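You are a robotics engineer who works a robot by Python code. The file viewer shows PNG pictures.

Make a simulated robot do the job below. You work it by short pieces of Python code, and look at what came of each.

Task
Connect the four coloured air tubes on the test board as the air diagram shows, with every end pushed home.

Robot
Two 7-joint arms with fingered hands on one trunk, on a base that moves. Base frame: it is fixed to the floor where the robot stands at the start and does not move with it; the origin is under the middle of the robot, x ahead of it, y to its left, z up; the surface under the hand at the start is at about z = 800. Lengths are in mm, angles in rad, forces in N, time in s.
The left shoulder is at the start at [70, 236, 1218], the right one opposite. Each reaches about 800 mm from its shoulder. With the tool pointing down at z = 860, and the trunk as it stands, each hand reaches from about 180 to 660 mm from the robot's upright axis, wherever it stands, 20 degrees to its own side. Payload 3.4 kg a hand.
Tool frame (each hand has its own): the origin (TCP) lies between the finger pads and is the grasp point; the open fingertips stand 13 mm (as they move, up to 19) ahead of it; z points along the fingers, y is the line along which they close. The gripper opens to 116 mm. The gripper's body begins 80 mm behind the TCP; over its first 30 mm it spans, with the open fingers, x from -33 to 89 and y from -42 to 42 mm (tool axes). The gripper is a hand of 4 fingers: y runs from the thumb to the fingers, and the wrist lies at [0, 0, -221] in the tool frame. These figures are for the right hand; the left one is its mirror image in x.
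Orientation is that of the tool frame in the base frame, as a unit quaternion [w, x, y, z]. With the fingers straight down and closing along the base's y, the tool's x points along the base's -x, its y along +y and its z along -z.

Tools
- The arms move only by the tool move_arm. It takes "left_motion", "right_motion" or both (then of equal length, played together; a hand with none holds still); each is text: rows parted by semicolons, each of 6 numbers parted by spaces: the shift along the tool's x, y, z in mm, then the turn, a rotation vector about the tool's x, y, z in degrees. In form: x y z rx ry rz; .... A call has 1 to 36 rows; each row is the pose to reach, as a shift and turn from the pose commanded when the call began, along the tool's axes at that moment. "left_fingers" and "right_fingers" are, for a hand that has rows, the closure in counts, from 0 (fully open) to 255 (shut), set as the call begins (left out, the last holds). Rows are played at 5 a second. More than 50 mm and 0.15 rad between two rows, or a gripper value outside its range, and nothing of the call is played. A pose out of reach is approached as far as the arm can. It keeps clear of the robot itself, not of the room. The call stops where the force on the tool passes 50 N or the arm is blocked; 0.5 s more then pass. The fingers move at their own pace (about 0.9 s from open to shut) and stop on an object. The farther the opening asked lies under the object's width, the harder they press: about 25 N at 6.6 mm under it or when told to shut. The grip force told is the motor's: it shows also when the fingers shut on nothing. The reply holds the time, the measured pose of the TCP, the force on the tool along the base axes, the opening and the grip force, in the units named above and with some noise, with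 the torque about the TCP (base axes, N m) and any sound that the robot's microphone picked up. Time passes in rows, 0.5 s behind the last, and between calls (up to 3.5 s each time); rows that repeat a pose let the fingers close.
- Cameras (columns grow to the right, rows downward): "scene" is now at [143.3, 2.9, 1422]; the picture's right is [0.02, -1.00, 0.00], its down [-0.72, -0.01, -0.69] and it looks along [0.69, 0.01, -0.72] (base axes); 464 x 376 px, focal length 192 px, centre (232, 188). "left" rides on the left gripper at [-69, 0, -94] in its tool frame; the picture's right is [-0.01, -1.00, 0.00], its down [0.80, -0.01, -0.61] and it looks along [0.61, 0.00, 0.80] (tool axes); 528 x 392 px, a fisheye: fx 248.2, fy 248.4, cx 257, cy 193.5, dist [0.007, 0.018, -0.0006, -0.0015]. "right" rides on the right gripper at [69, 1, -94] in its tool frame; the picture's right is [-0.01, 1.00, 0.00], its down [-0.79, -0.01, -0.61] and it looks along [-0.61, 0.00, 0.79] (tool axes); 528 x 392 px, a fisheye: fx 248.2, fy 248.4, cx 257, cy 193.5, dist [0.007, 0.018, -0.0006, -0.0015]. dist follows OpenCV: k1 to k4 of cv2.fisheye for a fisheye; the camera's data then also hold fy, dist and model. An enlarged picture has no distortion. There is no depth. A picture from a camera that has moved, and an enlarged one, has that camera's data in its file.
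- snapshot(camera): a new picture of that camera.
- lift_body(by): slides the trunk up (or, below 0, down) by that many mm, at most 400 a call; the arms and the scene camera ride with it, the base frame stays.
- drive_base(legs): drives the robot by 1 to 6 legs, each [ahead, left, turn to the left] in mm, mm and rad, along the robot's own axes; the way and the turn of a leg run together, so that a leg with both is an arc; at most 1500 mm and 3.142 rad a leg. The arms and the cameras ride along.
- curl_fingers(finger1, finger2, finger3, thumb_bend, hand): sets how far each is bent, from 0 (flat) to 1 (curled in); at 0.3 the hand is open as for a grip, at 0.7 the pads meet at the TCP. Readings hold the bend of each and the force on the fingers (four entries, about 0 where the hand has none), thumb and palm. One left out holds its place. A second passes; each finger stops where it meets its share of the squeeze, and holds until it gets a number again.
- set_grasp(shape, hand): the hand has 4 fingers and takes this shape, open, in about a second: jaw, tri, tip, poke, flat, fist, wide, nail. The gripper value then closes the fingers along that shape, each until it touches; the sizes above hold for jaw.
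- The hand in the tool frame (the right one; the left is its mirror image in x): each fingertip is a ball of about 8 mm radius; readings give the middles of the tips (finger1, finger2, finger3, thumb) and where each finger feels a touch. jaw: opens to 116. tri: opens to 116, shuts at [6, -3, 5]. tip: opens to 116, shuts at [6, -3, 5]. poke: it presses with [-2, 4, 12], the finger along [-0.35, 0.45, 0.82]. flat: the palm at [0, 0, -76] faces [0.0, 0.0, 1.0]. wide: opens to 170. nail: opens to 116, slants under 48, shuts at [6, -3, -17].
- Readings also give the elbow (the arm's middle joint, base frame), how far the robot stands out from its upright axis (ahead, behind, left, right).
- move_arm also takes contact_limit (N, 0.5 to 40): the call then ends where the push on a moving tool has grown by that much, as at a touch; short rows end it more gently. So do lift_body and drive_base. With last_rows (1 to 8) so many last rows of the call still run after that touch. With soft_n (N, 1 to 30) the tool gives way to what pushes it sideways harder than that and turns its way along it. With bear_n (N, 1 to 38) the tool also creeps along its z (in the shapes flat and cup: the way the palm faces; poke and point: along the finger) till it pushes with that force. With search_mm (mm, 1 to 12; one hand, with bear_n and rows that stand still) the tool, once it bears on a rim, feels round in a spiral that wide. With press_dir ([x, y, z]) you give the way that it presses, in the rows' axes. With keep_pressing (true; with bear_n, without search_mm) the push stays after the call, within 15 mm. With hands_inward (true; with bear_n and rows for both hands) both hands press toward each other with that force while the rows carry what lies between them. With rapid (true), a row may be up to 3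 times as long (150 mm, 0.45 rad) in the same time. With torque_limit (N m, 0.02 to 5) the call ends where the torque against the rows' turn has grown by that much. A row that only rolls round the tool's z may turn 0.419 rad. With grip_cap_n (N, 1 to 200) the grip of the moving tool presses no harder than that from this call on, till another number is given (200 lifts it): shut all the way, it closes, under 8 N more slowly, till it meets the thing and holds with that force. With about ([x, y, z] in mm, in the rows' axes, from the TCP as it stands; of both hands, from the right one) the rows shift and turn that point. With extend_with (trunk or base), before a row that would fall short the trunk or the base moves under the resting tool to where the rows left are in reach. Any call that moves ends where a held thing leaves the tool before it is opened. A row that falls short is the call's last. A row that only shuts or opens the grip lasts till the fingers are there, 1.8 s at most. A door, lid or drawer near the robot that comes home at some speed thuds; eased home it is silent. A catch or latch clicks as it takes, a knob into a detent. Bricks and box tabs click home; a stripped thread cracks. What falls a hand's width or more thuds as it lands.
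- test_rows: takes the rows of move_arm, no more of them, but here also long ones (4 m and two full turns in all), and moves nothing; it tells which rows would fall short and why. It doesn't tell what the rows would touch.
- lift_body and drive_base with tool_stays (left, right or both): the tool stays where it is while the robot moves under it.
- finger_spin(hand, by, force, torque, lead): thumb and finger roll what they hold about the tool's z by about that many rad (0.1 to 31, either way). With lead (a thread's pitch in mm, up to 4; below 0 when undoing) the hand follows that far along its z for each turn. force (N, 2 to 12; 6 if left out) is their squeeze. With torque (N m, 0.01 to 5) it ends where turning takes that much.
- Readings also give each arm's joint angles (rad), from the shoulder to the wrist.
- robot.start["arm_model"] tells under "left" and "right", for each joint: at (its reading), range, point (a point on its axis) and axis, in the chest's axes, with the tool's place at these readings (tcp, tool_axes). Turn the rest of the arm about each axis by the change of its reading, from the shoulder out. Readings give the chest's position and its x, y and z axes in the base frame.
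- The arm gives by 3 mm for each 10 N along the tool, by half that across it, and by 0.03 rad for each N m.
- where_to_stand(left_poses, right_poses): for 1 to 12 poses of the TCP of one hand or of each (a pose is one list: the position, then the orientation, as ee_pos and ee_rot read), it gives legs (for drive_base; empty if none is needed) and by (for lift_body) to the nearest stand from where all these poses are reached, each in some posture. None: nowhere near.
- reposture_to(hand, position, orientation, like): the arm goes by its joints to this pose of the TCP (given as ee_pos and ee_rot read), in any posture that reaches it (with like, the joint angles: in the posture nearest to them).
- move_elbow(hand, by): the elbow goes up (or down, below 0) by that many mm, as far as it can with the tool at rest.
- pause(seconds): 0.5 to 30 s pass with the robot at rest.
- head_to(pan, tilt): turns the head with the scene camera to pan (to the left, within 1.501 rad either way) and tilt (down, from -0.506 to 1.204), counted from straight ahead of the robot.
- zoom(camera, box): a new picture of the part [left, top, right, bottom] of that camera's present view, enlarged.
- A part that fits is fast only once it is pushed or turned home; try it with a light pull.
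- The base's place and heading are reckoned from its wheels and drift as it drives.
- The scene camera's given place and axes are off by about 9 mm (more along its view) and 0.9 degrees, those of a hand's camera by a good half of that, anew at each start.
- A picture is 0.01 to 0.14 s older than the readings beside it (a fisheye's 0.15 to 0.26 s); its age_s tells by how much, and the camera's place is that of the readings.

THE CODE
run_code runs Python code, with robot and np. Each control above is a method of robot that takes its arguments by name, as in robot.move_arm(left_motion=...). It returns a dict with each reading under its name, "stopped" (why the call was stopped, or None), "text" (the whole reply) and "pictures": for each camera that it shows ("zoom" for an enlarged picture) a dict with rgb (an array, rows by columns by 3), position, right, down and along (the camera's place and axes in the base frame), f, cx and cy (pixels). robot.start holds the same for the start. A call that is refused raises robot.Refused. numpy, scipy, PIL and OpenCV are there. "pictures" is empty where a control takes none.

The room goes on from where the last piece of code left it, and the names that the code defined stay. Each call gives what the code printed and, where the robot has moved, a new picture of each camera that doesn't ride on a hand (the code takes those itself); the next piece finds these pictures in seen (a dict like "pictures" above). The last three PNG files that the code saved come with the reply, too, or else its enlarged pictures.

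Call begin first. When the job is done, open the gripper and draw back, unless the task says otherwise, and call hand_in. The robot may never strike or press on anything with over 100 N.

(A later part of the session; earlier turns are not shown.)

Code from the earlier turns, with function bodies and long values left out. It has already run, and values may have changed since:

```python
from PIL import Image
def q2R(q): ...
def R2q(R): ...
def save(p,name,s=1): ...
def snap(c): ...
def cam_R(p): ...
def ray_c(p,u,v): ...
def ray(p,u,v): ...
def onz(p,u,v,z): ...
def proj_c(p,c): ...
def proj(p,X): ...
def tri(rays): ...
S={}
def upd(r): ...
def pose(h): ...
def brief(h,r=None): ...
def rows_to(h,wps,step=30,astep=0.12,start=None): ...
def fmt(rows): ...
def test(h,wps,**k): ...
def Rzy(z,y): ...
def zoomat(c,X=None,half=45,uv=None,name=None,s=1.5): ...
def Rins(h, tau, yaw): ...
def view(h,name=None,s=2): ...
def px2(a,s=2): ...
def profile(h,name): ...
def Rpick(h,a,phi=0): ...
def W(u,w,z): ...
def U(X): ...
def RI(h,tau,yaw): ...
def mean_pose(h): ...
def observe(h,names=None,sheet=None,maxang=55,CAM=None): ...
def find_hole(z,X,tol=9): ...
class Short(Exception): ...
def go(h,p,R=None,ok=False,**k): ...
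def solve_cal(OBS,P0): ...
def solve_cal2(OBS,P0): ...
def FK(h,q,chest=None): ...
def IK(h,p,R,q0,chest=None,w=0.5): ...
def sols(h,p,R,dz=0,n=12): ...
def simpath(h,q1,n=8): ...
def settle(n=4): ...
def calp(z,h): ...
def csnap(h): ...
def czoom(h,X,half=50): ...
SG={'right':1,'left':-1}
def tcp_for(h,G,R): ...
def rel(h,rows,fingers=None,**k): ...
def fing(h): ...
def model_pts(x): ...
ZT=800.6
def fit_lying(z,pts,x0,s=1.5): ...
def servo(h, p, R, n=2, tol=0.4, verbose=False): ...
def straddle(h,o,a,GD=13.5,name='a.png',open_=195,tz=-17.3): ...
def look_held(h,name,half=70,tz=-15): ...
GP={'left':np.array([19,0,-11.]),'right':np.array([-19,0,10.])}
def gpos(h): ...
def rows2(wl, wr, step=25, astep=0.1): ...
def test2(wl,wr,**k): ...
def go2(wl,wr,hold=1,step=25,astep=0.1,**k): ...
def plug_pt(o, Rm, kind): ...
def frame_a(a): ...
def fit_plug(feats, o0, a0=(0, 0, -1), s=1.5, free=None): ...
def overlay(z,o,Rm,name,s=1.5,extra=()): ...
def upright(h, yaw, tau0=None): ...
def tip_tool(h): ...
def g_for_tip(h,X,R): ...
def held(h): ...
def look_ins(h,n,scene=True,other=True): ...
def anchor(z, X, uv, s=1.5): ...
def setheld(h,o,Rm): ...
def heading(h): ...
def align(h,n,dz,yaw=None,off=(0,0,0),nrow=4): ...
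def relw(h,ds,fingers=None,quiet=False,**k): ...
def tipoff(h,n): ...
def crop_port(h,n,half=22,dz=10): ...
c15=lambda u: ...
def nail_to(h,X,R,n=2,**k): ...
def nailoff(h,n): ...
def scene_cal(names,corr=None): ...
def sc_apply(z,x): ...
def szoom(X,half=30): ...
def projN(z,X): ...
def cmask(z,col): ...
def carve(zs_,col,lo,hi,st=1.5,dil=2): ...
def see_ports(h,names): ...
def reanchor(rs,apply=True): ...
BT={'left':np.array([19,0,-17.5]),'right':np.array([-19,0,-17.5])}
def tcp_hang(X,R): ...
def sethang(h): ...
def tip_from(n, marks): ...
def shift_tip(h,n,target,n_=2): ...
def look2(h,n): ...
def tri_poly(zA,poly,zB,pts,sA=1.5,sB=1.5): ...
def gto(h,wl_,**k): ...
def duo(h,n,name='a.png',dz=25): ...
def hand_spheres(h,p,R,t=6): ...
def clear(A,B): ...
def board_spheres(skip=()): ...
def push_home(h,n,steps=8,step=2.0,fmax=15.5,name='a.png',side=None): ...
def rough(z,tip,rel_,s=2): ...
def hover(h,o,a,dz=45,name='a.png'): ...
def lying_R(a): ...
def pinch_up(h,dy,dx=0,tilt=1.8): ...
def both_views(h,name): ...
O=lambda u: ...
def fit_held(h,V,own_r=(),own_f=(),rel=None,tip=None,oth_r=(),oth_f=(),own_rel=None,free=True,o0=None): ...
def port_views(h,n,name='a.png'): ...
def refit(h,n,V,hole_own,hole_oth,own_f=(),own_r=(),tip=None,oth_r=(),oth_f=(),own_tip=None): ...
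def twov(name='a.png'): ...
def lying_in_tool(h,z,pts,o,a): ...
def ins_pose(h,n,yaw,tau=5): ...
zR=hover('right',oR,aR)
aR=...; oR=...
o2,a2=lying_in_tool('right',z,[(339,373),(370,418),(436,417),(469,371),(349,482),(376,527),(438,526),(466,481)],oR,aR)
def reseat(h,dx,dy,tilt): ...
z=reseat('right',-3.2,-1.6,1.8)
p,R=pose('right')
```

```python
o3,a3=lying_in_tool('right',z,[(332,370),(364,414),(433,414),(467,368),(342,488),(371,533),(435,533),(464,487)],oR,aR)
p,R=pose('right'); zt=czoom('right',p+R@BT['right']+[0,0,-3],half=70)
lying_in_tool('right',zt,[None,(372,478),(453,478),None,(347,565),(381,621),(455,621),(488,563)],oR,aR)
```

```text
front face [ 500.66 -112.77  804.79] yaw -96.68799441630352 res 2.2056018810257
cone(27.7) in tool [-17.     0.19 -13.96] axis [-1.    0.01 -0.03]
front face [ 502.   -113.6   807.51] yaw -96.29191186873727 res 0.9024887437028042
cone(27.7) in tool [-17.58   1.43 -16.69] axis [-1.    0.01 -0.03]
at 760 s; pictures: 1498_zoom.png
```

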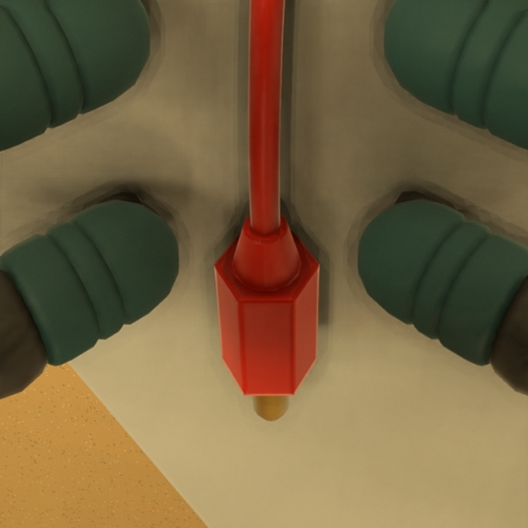

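```python
def pinch2(h,lift=16):
    rel(h,[[0]*6]*10,bear_n=3,fingers=255,grip_cap_n=15); fing(h)
    p,R=pose(h); t0=czoom(h,p+R@BT[h]+[0,0,-3],half=70)
    rel(h,[[0.15*d*SG[h],0,-d,0,0,0] for d in (4,10,lift,lift,lift)]); settle(2); fing(h)
    p,R=pose(h); t1=czoom(h,p+R@BT[h]+[0,0,-3],half=70)
    Image.fromarray(np.hstack([t0['rgb'],t1['rgb']]).astype(np.uint8)).resize((1584,792),Image.BICUBIC).save('a.png')
    zs=szoom(p+R@BT[h],35); save(zs,'b.png',1.5)
rel('right',[[0.6,0,-0.8,0,0,0]]*2)
pinch2('right')
```

```text
right t 761.0 stop None p [506.1 -67.5 791.2] z [ 0.    0.03 -1.  ] y [ 0.99 -0.13 -0.  ] F [-0.5, -0.8, 4.3] w 25.1 gf 0.0
right t 764.2 stop None p [507.2 -66.3 791.8] z [ 0.    0.03 -1.  ] y [ 0.99 -0.12 -0.  ] F [0.6, 1.2, 2.6] w 0.1 gf 5.3
  tips [[18.4, 7.7, -15.2], [-18.7, 9.0, -17.5], [-18.7, -8.5, -18.0], [18.9, -4.3, -16.2]] 
  ff [0.0, 5.3, 5.1, 0.0, 0.0, 0.0] touch [None, [-20.0, 3.8, -15.1], [-20.0, -3.3, -15.3], None] bend [0.75, 0.75, 0.75, 0.56] M [-0.1, 0.03, -0.02]
right t 765.7 stop None p [507.  -64.4 806.3] z [ 0.    0.03 -1.  ] y [ 0.99 -0.12  0.  ] F [0.0, 0.5, -0.1] w 0.1 gf 5.3
  tips [[18.4, 7.7, -15.2], [-18.8, 7.9, -17.0], [-18.9, -8.8, -16.4], [18.9, -4.3, -16.2]] 
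  ff [0.1, 3.1, 3.1, 0.0, 0.1, 0.0] touch [None, [-20.3, 2.7, -14.9], [-19.2, -2.8, -14.8], None] bend [0.75, 0.75, 0.75, 0.56] M [0.01, -0.02, -0.01]
at 767 s; pictures: scene, a.png, b.png
```

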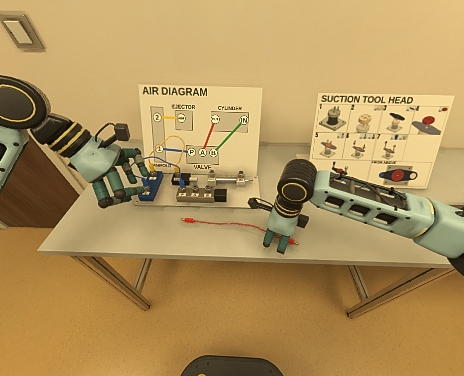

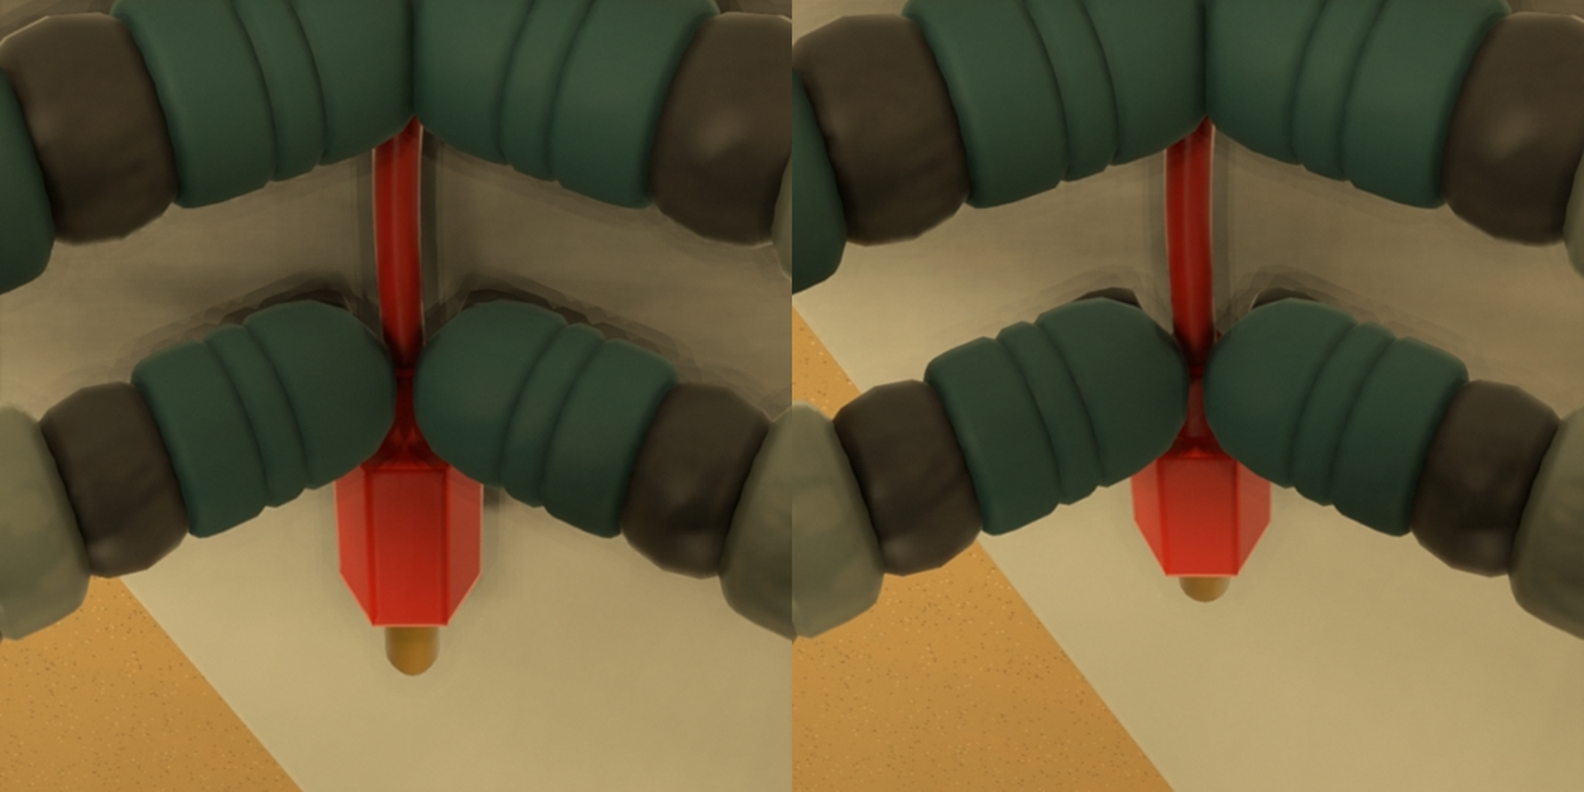

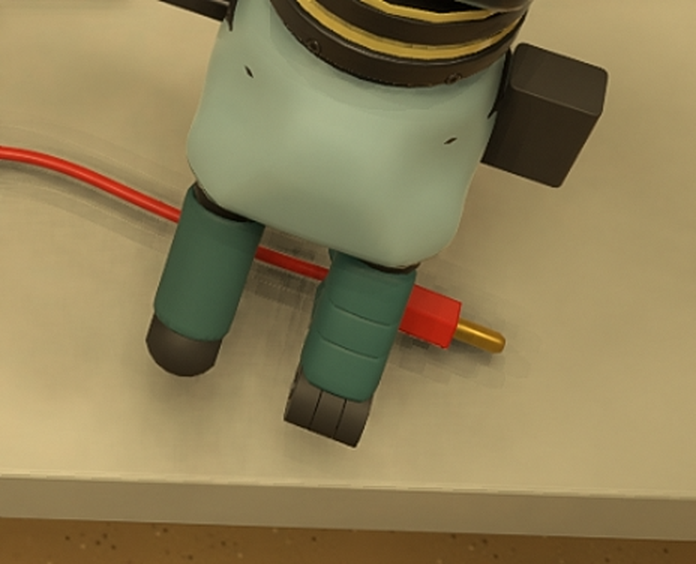

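```python
g=U(gpos('right')); print(g)
R=pose('right')[1]
for k in range(3):
    relw('right',[W(-0.3*i,-7*i,0.6*i) for i in range(1,7)]); print(U(gpos('right')),S['right_finger forces'][:4],S['right_touch'][1:3])
    if max(S['right_finger forces'][1:3])<1: break
p,R=pose('right'); save(czoom('right',p+R@BT['right']+[0,0,-3],half=70),'b.png',1.5)
zs=szoom(W(490,-150,805),85); save(zs,'a.png',2)
```

```text
[ 473.74 -192.88  823.15]
[ 472.02 -235.93  826.97] [0.0, 3.1, 3.2, 0.0] [[-19.7, 2.6, -15.6], [-20.3, -2.3, -14.9]]
[ 471.   -277.22  831.87] [0.1, 3.0, 3.2, 0.0] [[-19.6, 3.6, -15.2], [-19.6, -3.1, -15.2]]
[ 469.17 -319.4   835.43] [0.0, 3.8, 3.9, 0.0] [[-22.5, 4.4, -10.1], [-22.9, -4.4, -10.2]]
at 772 s; pictures: scene, b.png, a.png
```

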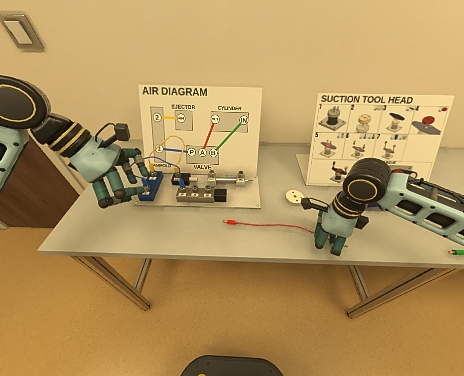

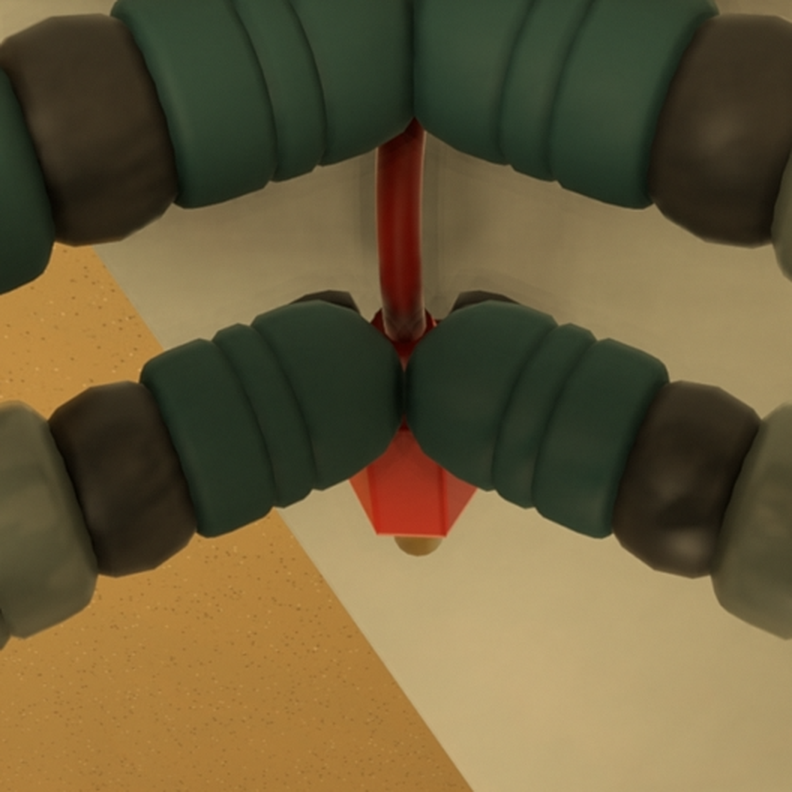

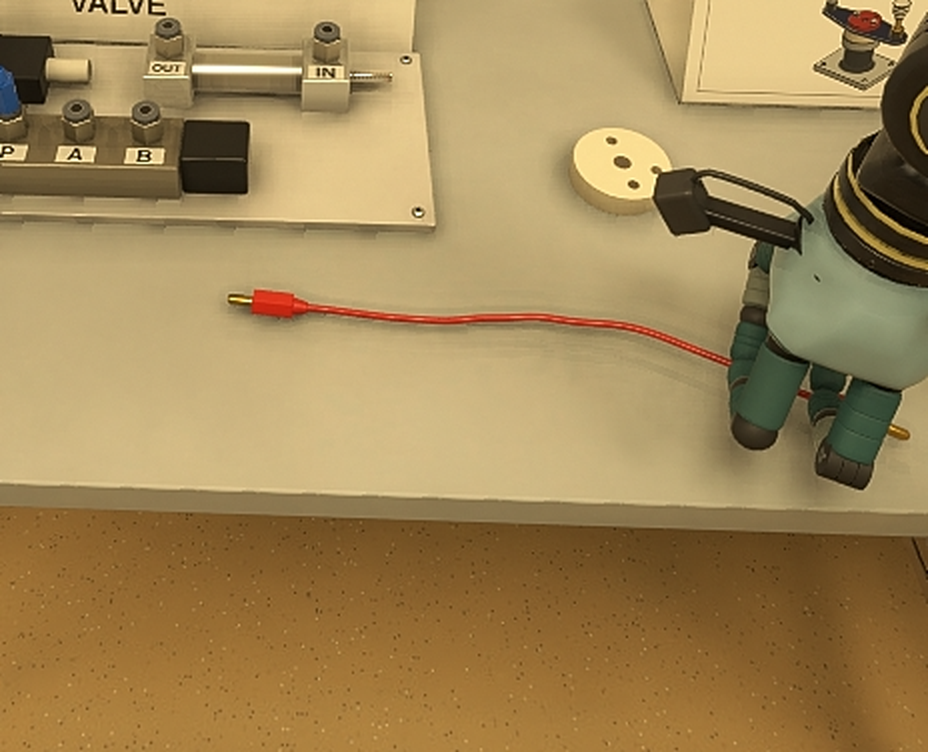

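```python
settle(2); fing('right'); print(S['right_finger_force'])
oL,aL=rough(zs,(228,299),(309,306))
R=Rpick('left',aL); G=oL-aL*27; G[2]=ZT+9; T=G-R@np.array([19,0,-17.3]); print(U(G), clear(hand_spheres('left',T,R,21),board_spheres()))
Rr=RI('right',62,75)
for g in (W(475,-315,850),W(475,-305,870)):
    print(clear(hand_spheres('left',T,R,21),hand_spheres('right',g-Rr@GP['right'],Rr,6)),clear(hand_spheres('left',T+[0,0,45],R,21),hand_spheres('right',g-Rr@GP['right'],Rr,6)))
```

```text
tips [[18.4, 7.7, -15.2], [-18.8, 7.1, -18.2], [-19.1, -8.9, -18.0], [18.9, -4.3, -16.2]] 
  ff [0.0, 3.8, 3.8, 0.0, 0.0, 0.0] touch [None, [-23.0, 3.8, -9.6], [-23.3, -3.9, -9.5], None] bend [0.75, 0.75, 0.75, 0.56] M [0.0, -0.03, -0.02]
7.1
[530.81 -24.89 807.  ] 86.86690493834645 44.62985989362346
[528.56 -66.03 809.6 ] (34.7, 'lo+k', 'valve')
(96.4, 'cam', 'cam') (78.0, 'cam', 'cam')
(87.3, 'cam', 'up+') (75.9, 'cam', 'cam')
at 773 s; pictures: scene
```

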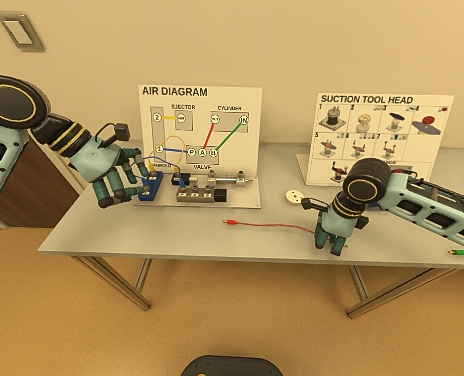

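```python
gto('right',[(W(472,-316,850),RI('right',68,74))],step=6,astep=0.04); fing('right')
zs=szoom(W(490,-150,805),85); save(zs,'b.png',2)
gto('left',[(W(505,60,950),RI('left',75,-90))],step=25,astep=0.1)
zL=hover('left',oL,aL); fing('right')
```

```text
right [ 472.89 -316.29  849.56] [1.131, 1.26, -1.223, 2.056, 1.609, -1.23, 1.023] [ 215.13 -564.32 1054.4 ] None
  tips [[18.6, 7.1, -16.9], [-18.8, 7.1, -18.2], [-19.1, -8.9, -18.0], [18.9, -4.3, -16.2]] 
  ff [0.0, 3.6, 3.9, 0.1, 0.0, 0.0] touch [None, [-22.7, 4.5, -9.0], [-22.2, -4.4, -10.3], None] bend [0.75, 0.75, 0.75, 0.56] M [0.0, 0.0, 0.02]
left [504.64  61.67 951.09] [1.211, 0.667, -0.92, 1.813, 1.513, -1.812, 1.047] [ 330.94  311.17 1022.1 ] None
left [528.42 -69.84 854.92] [1.333, 0.169, -1.354, 1.372, 1.311, -1.686, 1.101] [ 380.06  180.45 1031.2 ] None
  tips [[18.6, 7.1, -16.9], [-18.8, 7.1, -18.2], [-19.1, -8.9, -18.0], [18.9, -4.3, -16.2]] 
  ff [0.0, 3.7, 3.8, 0.0, 0.0, 0.0] touch [None, [-22.8, 4.6, -10.7], [-23.4, -4.0, -9.3], None] bend [0.75, 0.75, 0.75, 0.56] M [0.02, 0.03, -0.03]
at 782 s; pictures: scene, b.png, a.png
```

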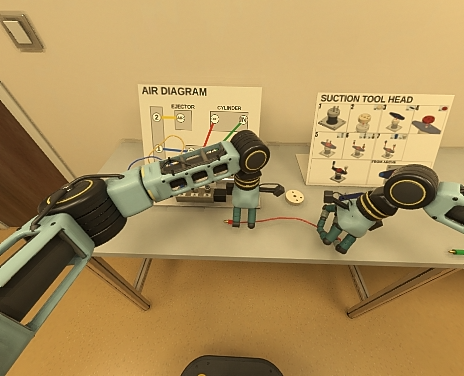

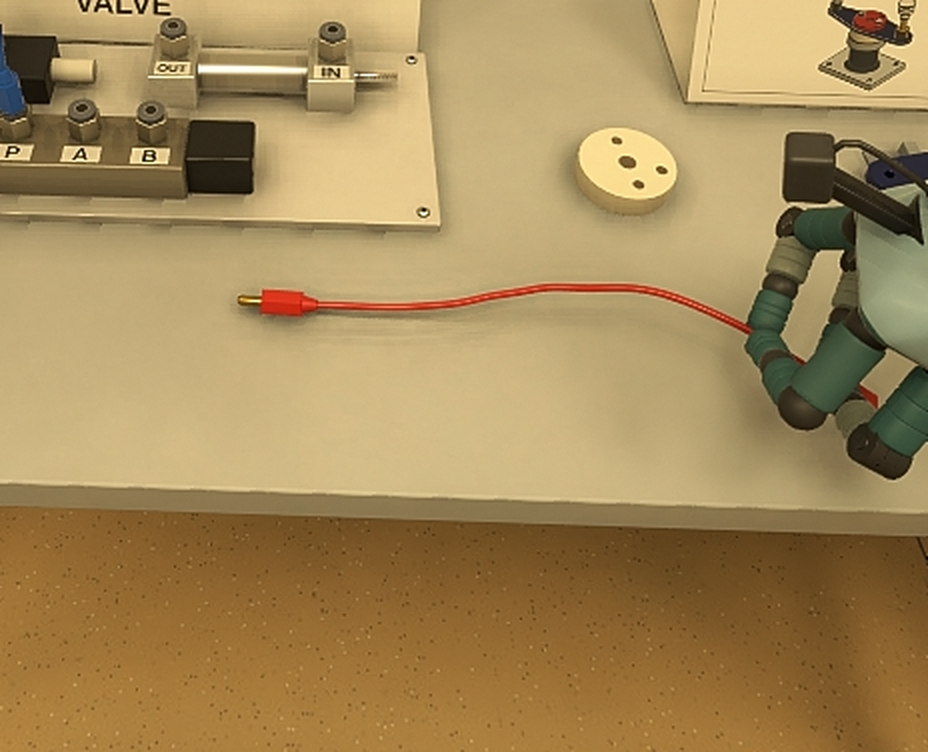

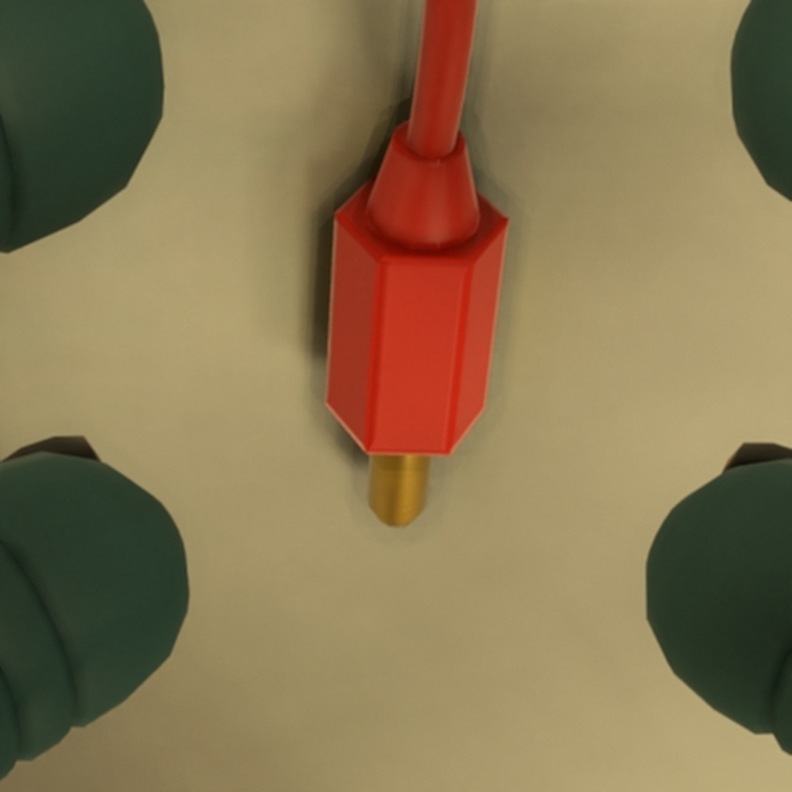

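```python
oL,aL=fit_lying(zL,[(335,213),(381,259),(471,262),(508,219),(327,403),(367,453),(450,455),(485,408)],[oL[0],oL[1],np.arctan2(aL[1],aL[0]),807])
z=straddle('left',oL,aL,GD=27.0,open_=200); fing('right')
```

```text
front face [524.86  73.65 805.8 ] yaw 97.69796171313703 res 1.2044024939829114
off [ 0.58  0.61 17.6 ]
stopped in row 14 (left hand): the force on the tool changed by as much as was asked; the commanded pose now lies on the row's line, as far along as the tool got
[ 0.31  1.24 -0.3 ] [ 0.23 -0.25  2.48]
  tips [[-18.8, 20.6, -17.8], [19.1, 19.8, -17.8], [19.2, -19.9, -18.0], [-19.5, -21.0, -16.9]] 
  ff [1.1, 0.0, 0.1, 0.0, 1.0, 0.0] touch [[-17.5, 18.9, -8.2], None, None, [-19.0, -20.0, -8.1]] bend [0.66, 0.66, 0.66, 0.48] M [-0.08, 0.02, 0.01]
  tips [[18.6, 7.1, -16.9], [-18.8, 7.1, -18.2], [-19.1, -8.9, -18.0], [18.9, -4.3, -16.2]] 
  ff [0.0, 3.7, 3.9, 0.0, 0.0, 0.0] touch [None, [-22.5, 3.5, -10.0], [-22.4, -3.7, -10.1], None] bend [0.75, 0.75, 0.75, 0.56] M [-0.02, 0.0, 0.0]
at 794 s; pictures: scene, a.png
```

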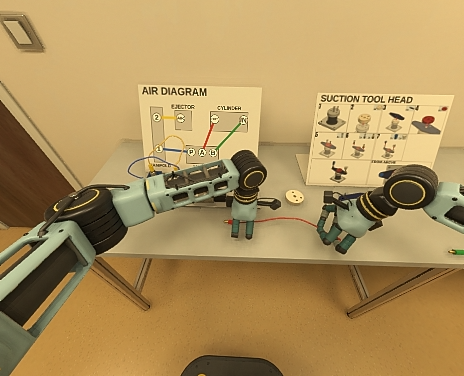

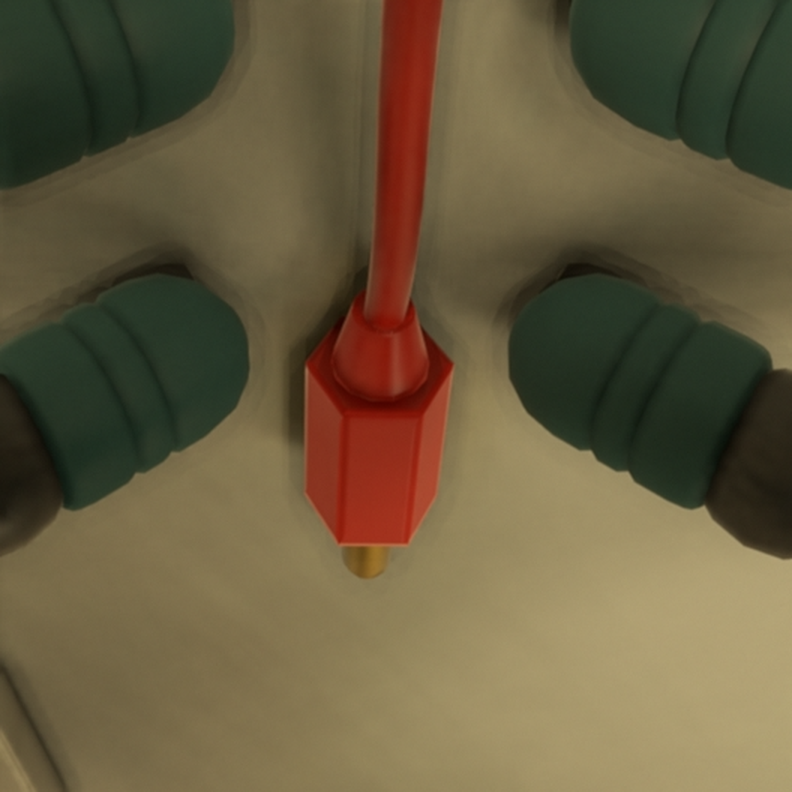

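```python
lying_in_tool('left',z,[(306,367),(344,413),(420,413),(453,364),(305,491),(338,545),(408,544),(437,491)],oL,aL)
rel('left',[[0,0,-0.3,0,-0.8,0]]*3); rel('left',[[0]*6]*4,bear_n=3)
pinch2('left',lift=24); fing('right')
```

```text
front face [525.25  73.08 805.17] yaw 97.9720858219789 res 2.9182946240320007
cone(27.7) in tool [ 16.5    0.1  -13.17] axis [1. 0. 0.]
left t 794.5 stop None p [531.2  29.2 792.4] z [ 0.   -0.02 -1.  ] y [0.99 0.14 0.  ] F [0.3, 0.3, 1.3] w 24.5 gf 0.0
left t 795.5 stop None p [531.2  29.3 792. ] z [ 0.   -0.01 -1.  ] y [0.99 0.14 0.  ] F [0.7, 0.0, 1.7] w 24.8 gf 0.0
left t 798.5 stop None p [530.8  29.1 792.1] z [ 0.   -0.01 -1.  ] y [0.99 0.14 0.  ] F [0.6, -1.0, 3.3] w 0.0 gf 5.0
  tips [[-19.1, 7.1, -16.1], [19.6, 7.4, -19.5], [18.7, -8.1, -19.6], [-18.4, -3.8, -16.4]] 
  ff [0.0, 2.5, 1.9, 0.0, 0.1, 0.1] touch [None, [20.7, 4.1, -17.2], [20.8, -2.9, -16.9], None] bend [0.75, 0.76, 0.76, 0.58] M [0.05, -0.01, 0.01]
left t 800.3 stop None p [528.9  27.1 815.1] z [ 0.   -0.01 -1.  ] y [0.99 0.14 0.  ] F [0.4, 0.5, 0.2] w 0.0 gf 14.4
  tips [[-19.1, 7.1, -16.1], [19.3, 6.0, -21.3], [18.7, -6.3, -21.1], [-19.1, -2.9, -16.6]] 
  ff [0.0, 0.0, 0.0, 0.1, 0.0, 0.0] touch [None, [20.7, 4.1, -17.2], [20.8, -2.9, -16.9], None] bend [0.75, 0.78, 0.77, 0.59] M [0.03, -0.01, -0.05]
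  tips [[18.6, 7.1, -16.9], [-18.8, 7.1, -18.2], [-19.1, -8.9, -18.0], [18.9, -4.3, -16.2]] 
  ff [0.0, 3.9, 3.9, 0.0, 0.1, 0.0] touch [None, [-22.7, 4.2, -10.4], [-22.9, -3.7, -10.0], None] bend [0.75, 0.75, 0.75, 0.56] M [0.03, 0.0, 0.01]
at 801 s; pictures: scene, a.png, b.png
```

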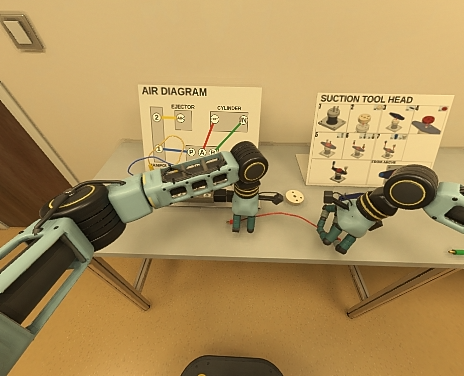

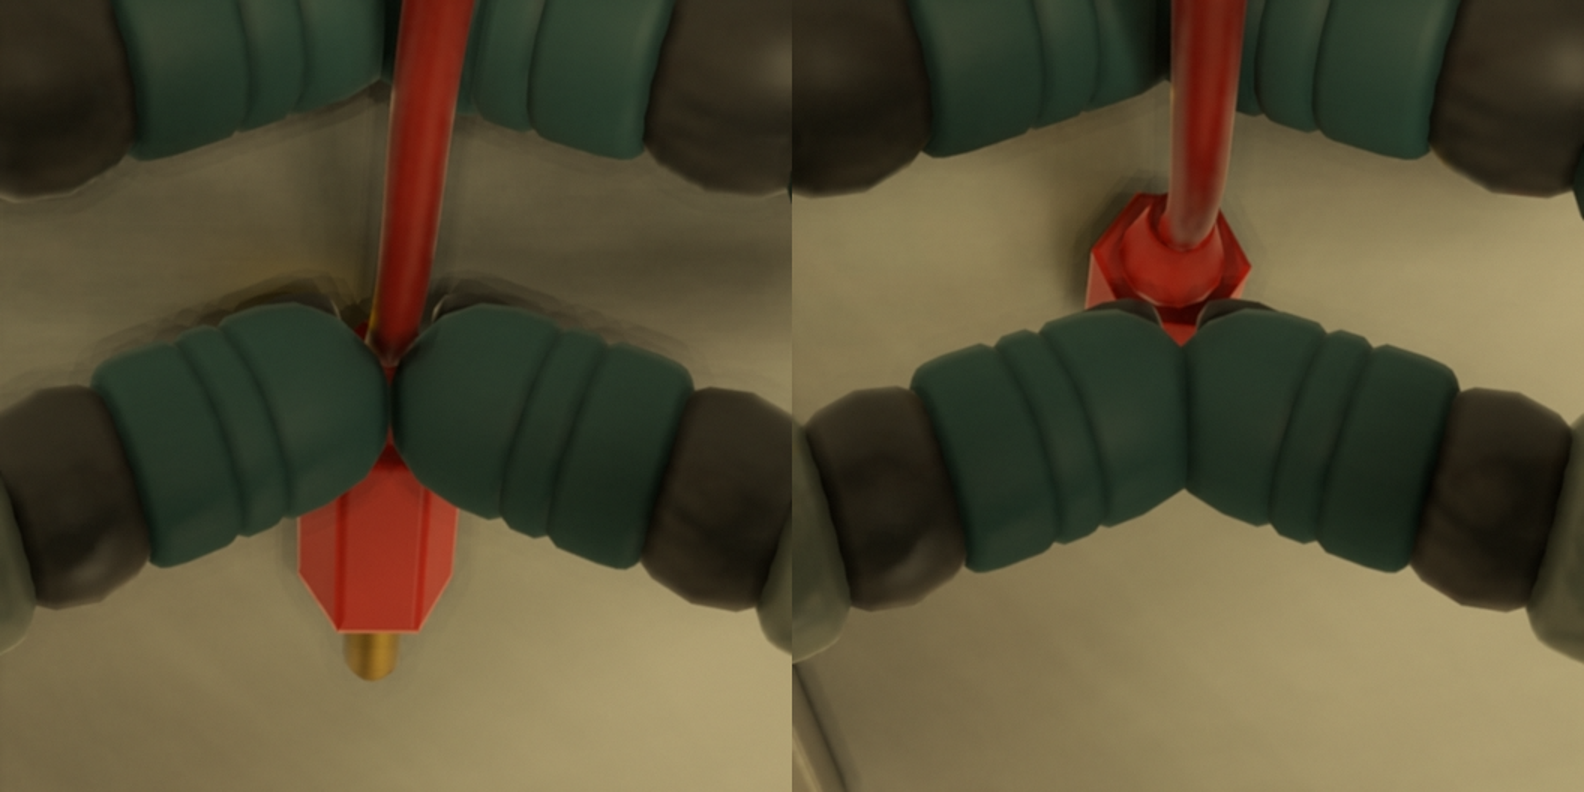

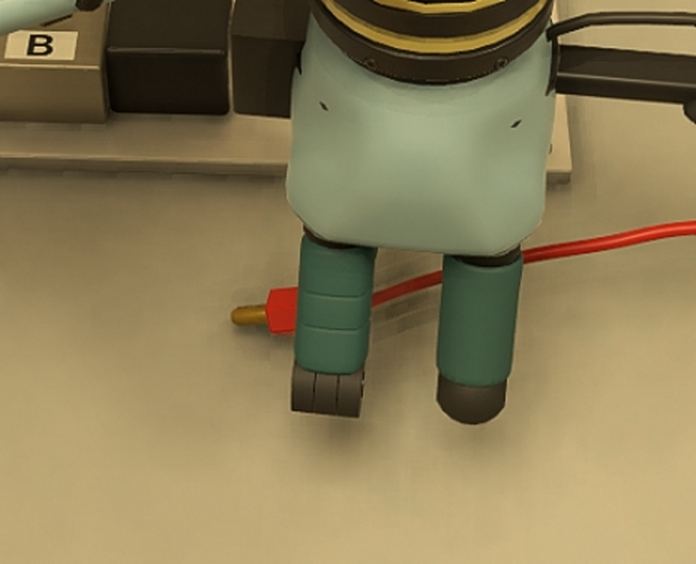

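```python
rel('left',[[0]*6]*4,fingers=195)
rel('left',[[0,0,-d,0,0,0] for d in(8,18,24,24)])
Rr=RI('right',82,76); g=W(472,-322,832)
print(clear(hand_spheres('left',T,Rpick('left',aL),21),hand_spheres('right',g-Rr@GP['right'],Rr,6)))
gto('right',[(g,Rr)],step=5,astep=0.04); settle(2); fing('right')
zL=czoom('left',oL-aL*8,half=55); save(zL,'a.png',1.5)
save(szoom(W(510,-150,805),70),'b.png',2)
```

```text
left t 802.8 stop None p [528.9  27.1 815. ] z [ 0.   -0.01 -1.  ] y [0.99 0.14 0.  ] F [1.0, 0.5, 0.5] w 26.9 gf 0.0
left t 803.9 stop None p [529.7  26.1 839.2] z [ 0.   -0.01 -1.  ] y [0.99 0.14 0.  ] F [-0.2, -0.1, -0.4] w 26.9 gf 0.1
(49.3, 'cam', 'cam')
right [ 471.07 -322.26  831.91] [1.232, 1.115, -1.346, 2.011, 1.457, -1.435, 1.127] [ 252.29 -546.36 1049.4 ] None
  tips [[18.6, 7.1, -16.9], [-18.8, 7.1, -18.2], [-19.1, -8.9, -18.0], [18.9, -4.3, -16.2]] 
  ff [0.0, 3.9, 3.8, 0.0, 0.0, 0.0] touch [None, [-23.4, 4.3, -9.9], [-22.9, -4.0, -9.7], None] bend [0.75, 0.75, 0.75, 0.56] M [0.0, 0.0, 0.02]
at 807 s; pictures: scene, a.png, b.png
```

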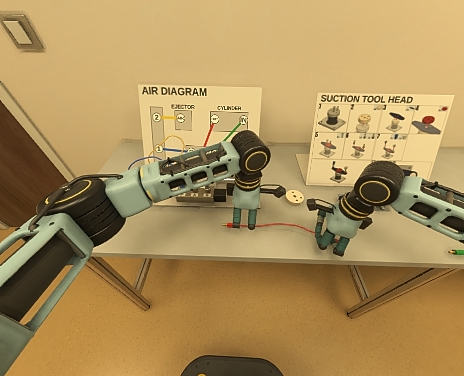

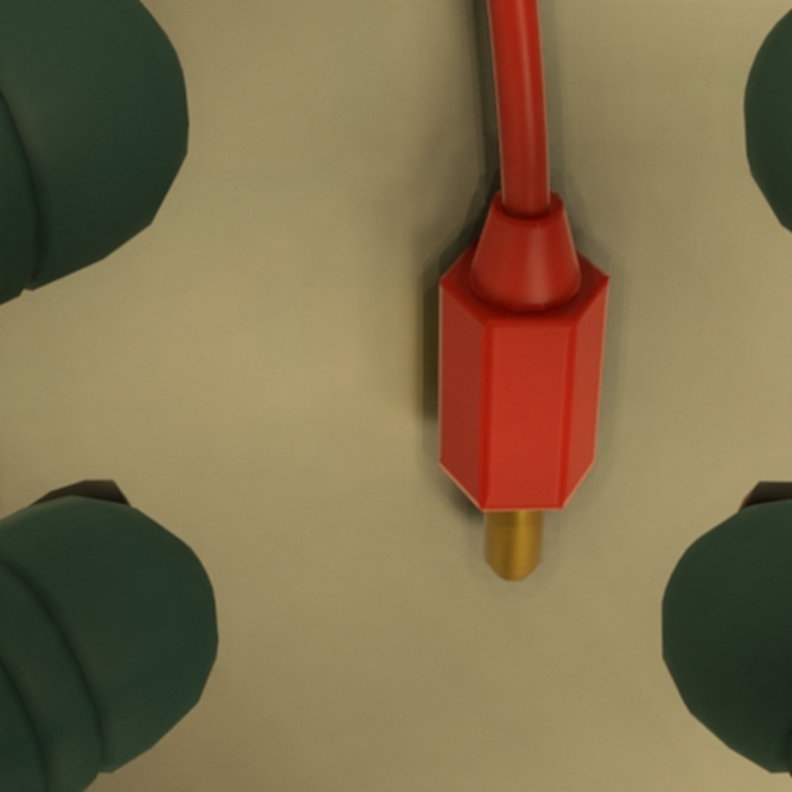

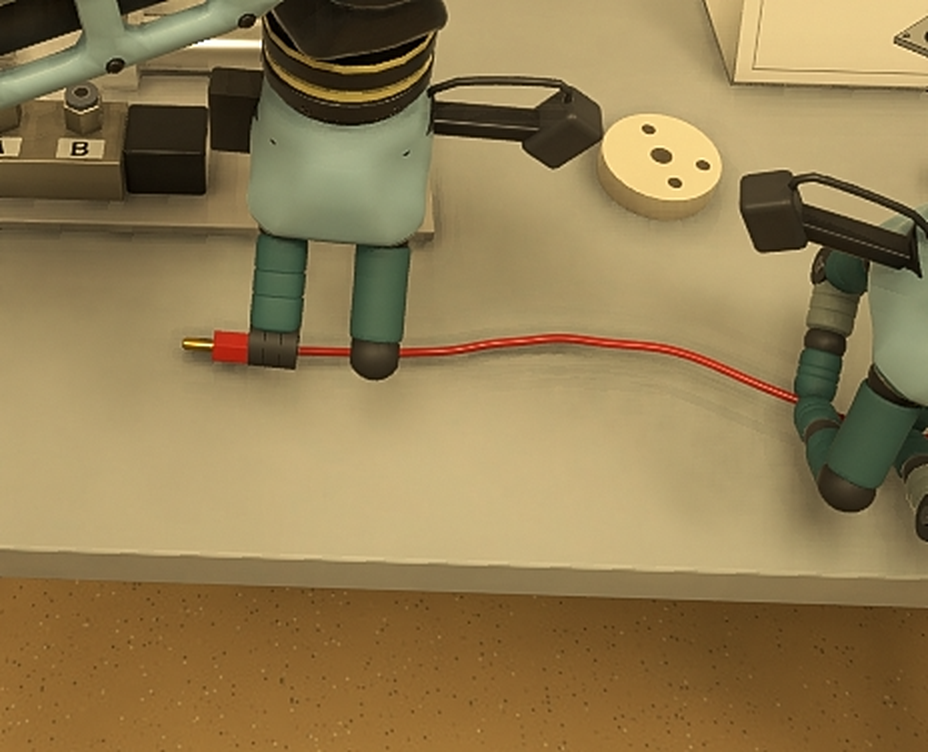

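```python
oL,aL=fit_lying(zL,[(440,280),(487,322),(575,322),(608,276),(439,463),(483,510),(562,509),(595,461)],[oL[0],oL[1],np.arctan2(aL[1],aL[0]),807])
z=straddle('left',oL,aL,GD=27.5,open_=200); fing('right')
```

```text
front face [512.79  73.36 805.14] yaw 99.86744022917628 res 1.8609092130877798
off [ 0.34  2.96 16.6 ]
stopped in row 12 (left hand): the force on the tool changed by as much as was asked; the commanded pose now lies on the row's line, as far along as the tool got
[-1.03  1.36  0.07] [ 0.09 -0.19  1.62]
  tips [[-18.8, 19.9, -18.1], [19.5, 20.8, -17.4], [18.7, -20.6, -17.4], [-18.9, -21.5, -16.8]] 
  ff [0.2, 0.2, 0.6, 0.0, 0.3, 0.0] touch [None, None, [17.9, -19.8, -7.7], [-19.1, -19.3, -7.0]] bend [0.66, 0.66, 0.66, 0.48] M [0.06, 0.02, 0.0]
  tips [[18.6, 7.1, -16.9], [-18.8, 7.1, -18.2], [-19.1, -8.9, -18.0], [18.9, -4.3, -16.2]] 
  ff [0.1, 3.8, 3.8, 0.0, 0.1, 0.1] touch [None, [-23.0, 4.0, -9.3], [-22.8, -4.4, -10.3], None] bend [0.75, 0.75, 0.75, 0.56] M [0.02, -0.03, 0.0]
at 819 s; pictures: scene, a.png
```

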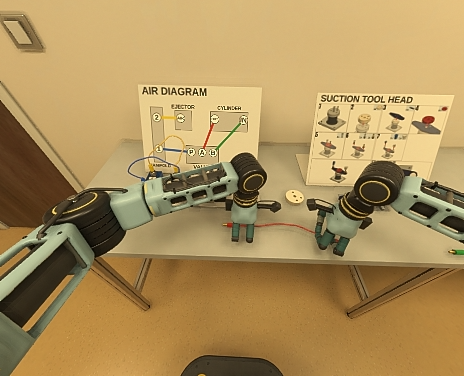

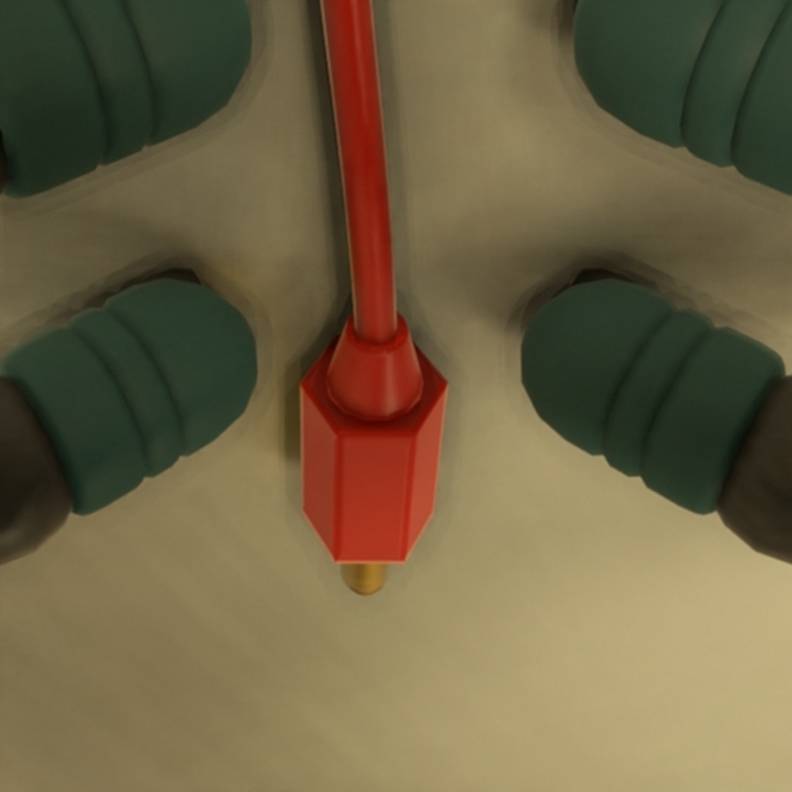

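```python
d=[0.6,2.7,0,0,-0.6,-4]
rel('left',[[0,0,-2,0,0,0],[d[0]/2,d[1]/2,-2.5,0,d[4]/2,d[5]/2],[d[0],d[1],-2.5,0,d[4],d[5]],[d[0],d[1],-1.5,0,d[4],d[5]],[d[0],d[1],-0.5,0,d[4],d[5]]])
rel('left',[[0]*6]*5,bear_n=3); settle(1); fing('left')
p,R=pose('left'); z=czoom('left',p+R@BT['left'],half=80); save(z,'a.png',1.5)
```

```text
left t 820.5 stop None p [522.6  29.1 792.5] z [-0.   -0.01 -1.  ] y [ 0.97  0.24 -0.01] F [-0.5, 0.5, -0.5] w 25.0 gf 0.0
left t 821.7 stop None p [523.2  29.  790.9] z [-0.   -0.01 -1.  ] y [ 0.97  0.24 -0.  ] F [0.2, 0.4, 3.1] w 25.0 gf 0.0
  tips [[-19.1, 21.3, -18.5], [19.0, 20.4, -17.5], [18.7, -19.8, -17.8], [-19.4, -20.2, -17.4]] 
  ff [0.0, 2.6, 1.3, 0.1, 0.0, 0.0] touch [None, [21.8, 17.5, -8.9], [21.8, -19.9, -7.4], None] bend [0.66, 0.67, 0.66, 0.48] M [0.11, 0.01, -0.01]
at 822 s; pictures: scene, a.png
```

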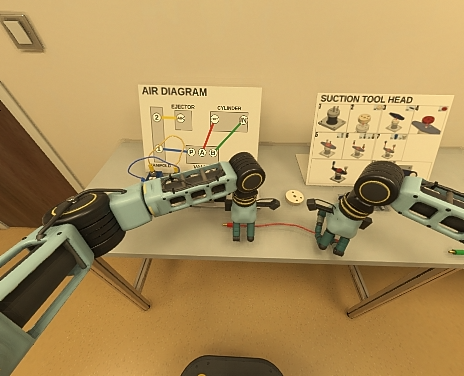

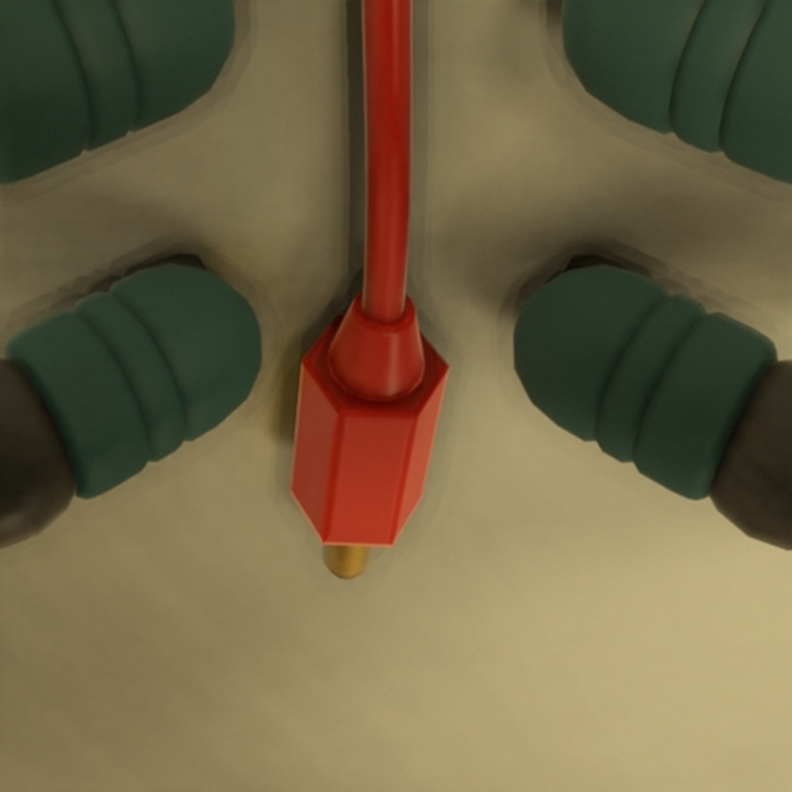

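```python
pinch2('left',lift=22); fing('right')
```

```text
left t 824.6 stop None p [523.3  28.8 790.5] z [-0.   -0.01 -1.  ] y [ 0.97  0.24 -0.01] F [0.2, -1.0, 2.4] w 0.0 gf 14.6
  tips [[-18.9, 6.9, -17.4], [18.6, 8.1, -18.3], [18.5, -7.8, -17.9], [-18.4, -4.9, -17.2]] 
  ff [0.1, 11.9, 10.8, 0.1, 0.0, 0.0] touch [None, [20.2, 3.1, -16.6], [20.3, -3.4, -15.5], None] bend [0.75, 0.75, 0.75, 0.56] M [0.04, 0.03, -0.03]
left t 826.0 stop None p [523.3  25.9 813.9] z [-0.   -0.01 -1.  ] y [ 0.97  0.24 -0.01] F [-0.6, -1.1, -0.5] w 0.0 gf 10.0
  tips [[-18.6, 8.1, -17.4], [19.0, 7.0, -18.1], [19.5, -7.5, -17.8], [-18.4, -4.9, -17.2]] 
  ff [0.1, 7.4, 7.6, 0.0, 0.1, 0.1] touch [None, [21.9, 3.6, -12.2], [22.0, -4.4, -12.3], None] bend [0.75, 0.76, 0.76, 0.56] M [0.0, 0.0, -0.01]
  tips [[18.6, 7.1, -16.9], [-18.8, 7.1, -18.2], [-19.1, -8.9, -18.0], [18.9, -4.3, -16.2]] 
  ff [0.0, 3.7, 3.7, 0.1, 0.1, 0.0] touch [None, [-22.3, 3.5, -10.1], [-22.9, -4.8, -10.1], None] bend [0.76, 0.75, 0.75, 0.56] M [0.03, -0.02, 0.0]
at 827 s; pictures: scene, a.png, b.png
```

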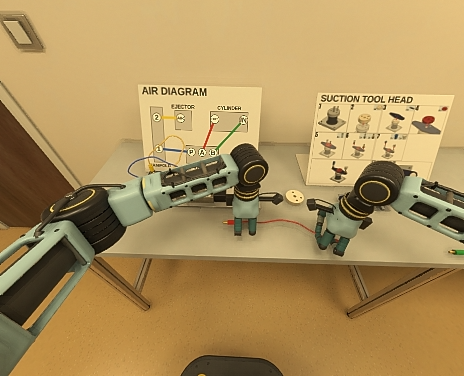

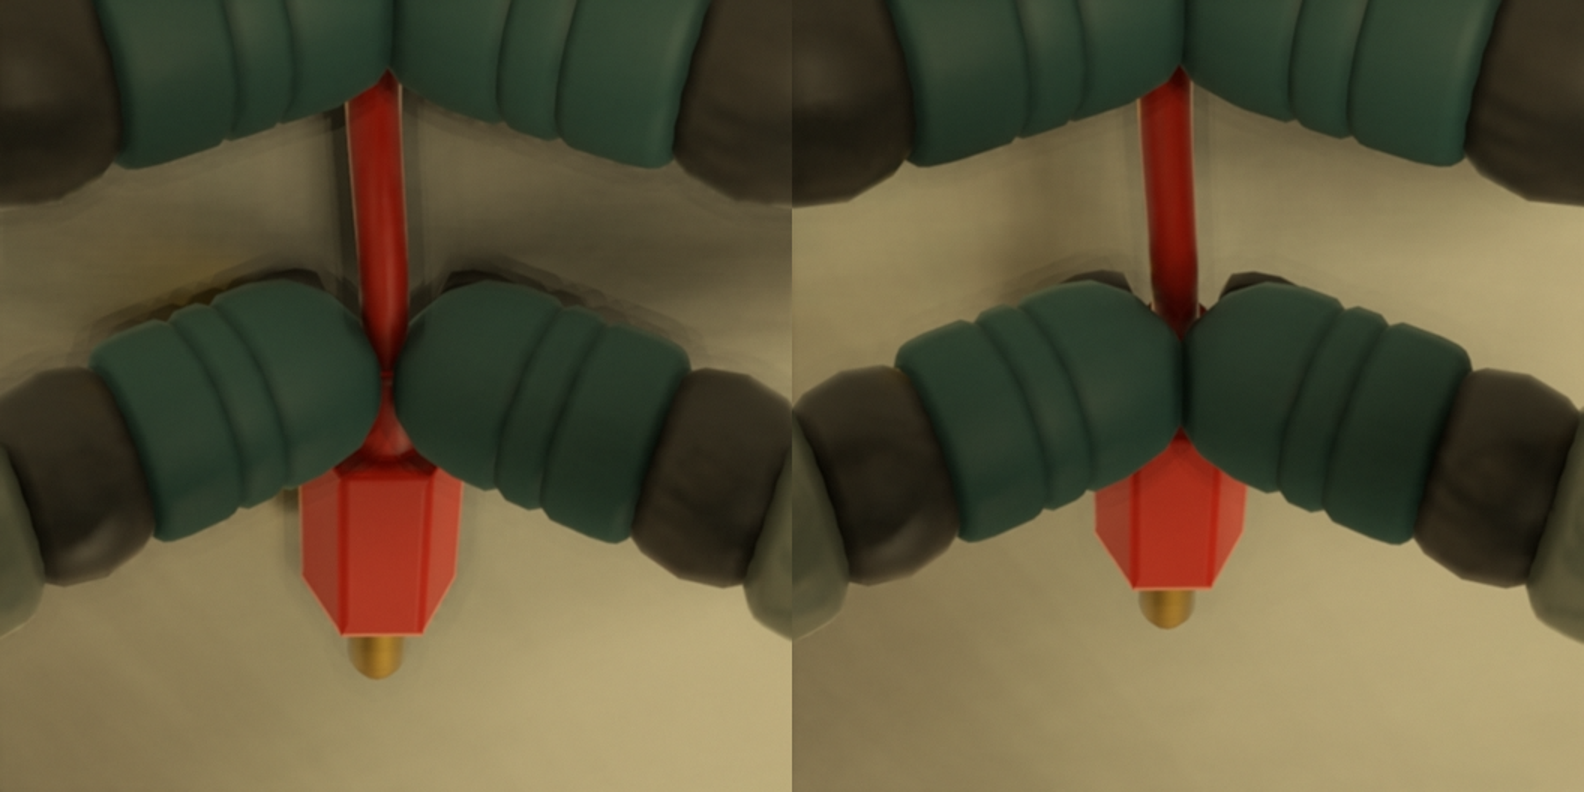

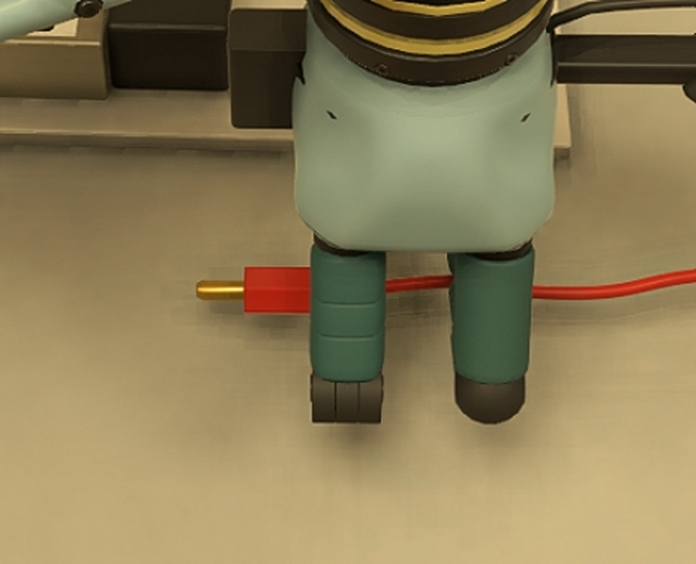

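```python
wl=[(W(512,-80,880),RI('left',80,-90)),(W(510,-30,930),RI('left',58,-85)),(W(510,20,945),RI('left',35,-72))]
wr=[(W(478,-312,880),RI('right',75,76)),(W(495,-240,930),RI('right',58,78)),(W(515,-165,945),RI('right',35,70))]
if test2(wl,wr): go2(wl,wr,step=18,astep=0.08)
twov()
```

```text
11 rows
every row is in reach
left G [507.39  20.39 943.08] q [0.794, 0.956, -0.716, 2.066, 1.641, -1.011, 1.136] F [-0.2, 0.6, -0.1] ff [0.1, 5.7, 5.6, 0.0] elb [248.  375.2 980.8]
right G [ 513.59 -163.43  946.08] q [1.136, 1.058, -1.115, 2.065, 1.719, -0.813, 1.204] F [-0.7, 0.1, 0.5] ff [0.1, 0.1, 0.1, 0.0] elb [ 258.34 -538.19 1035.  ]
at 831 s; pictures: scene, a.png
```

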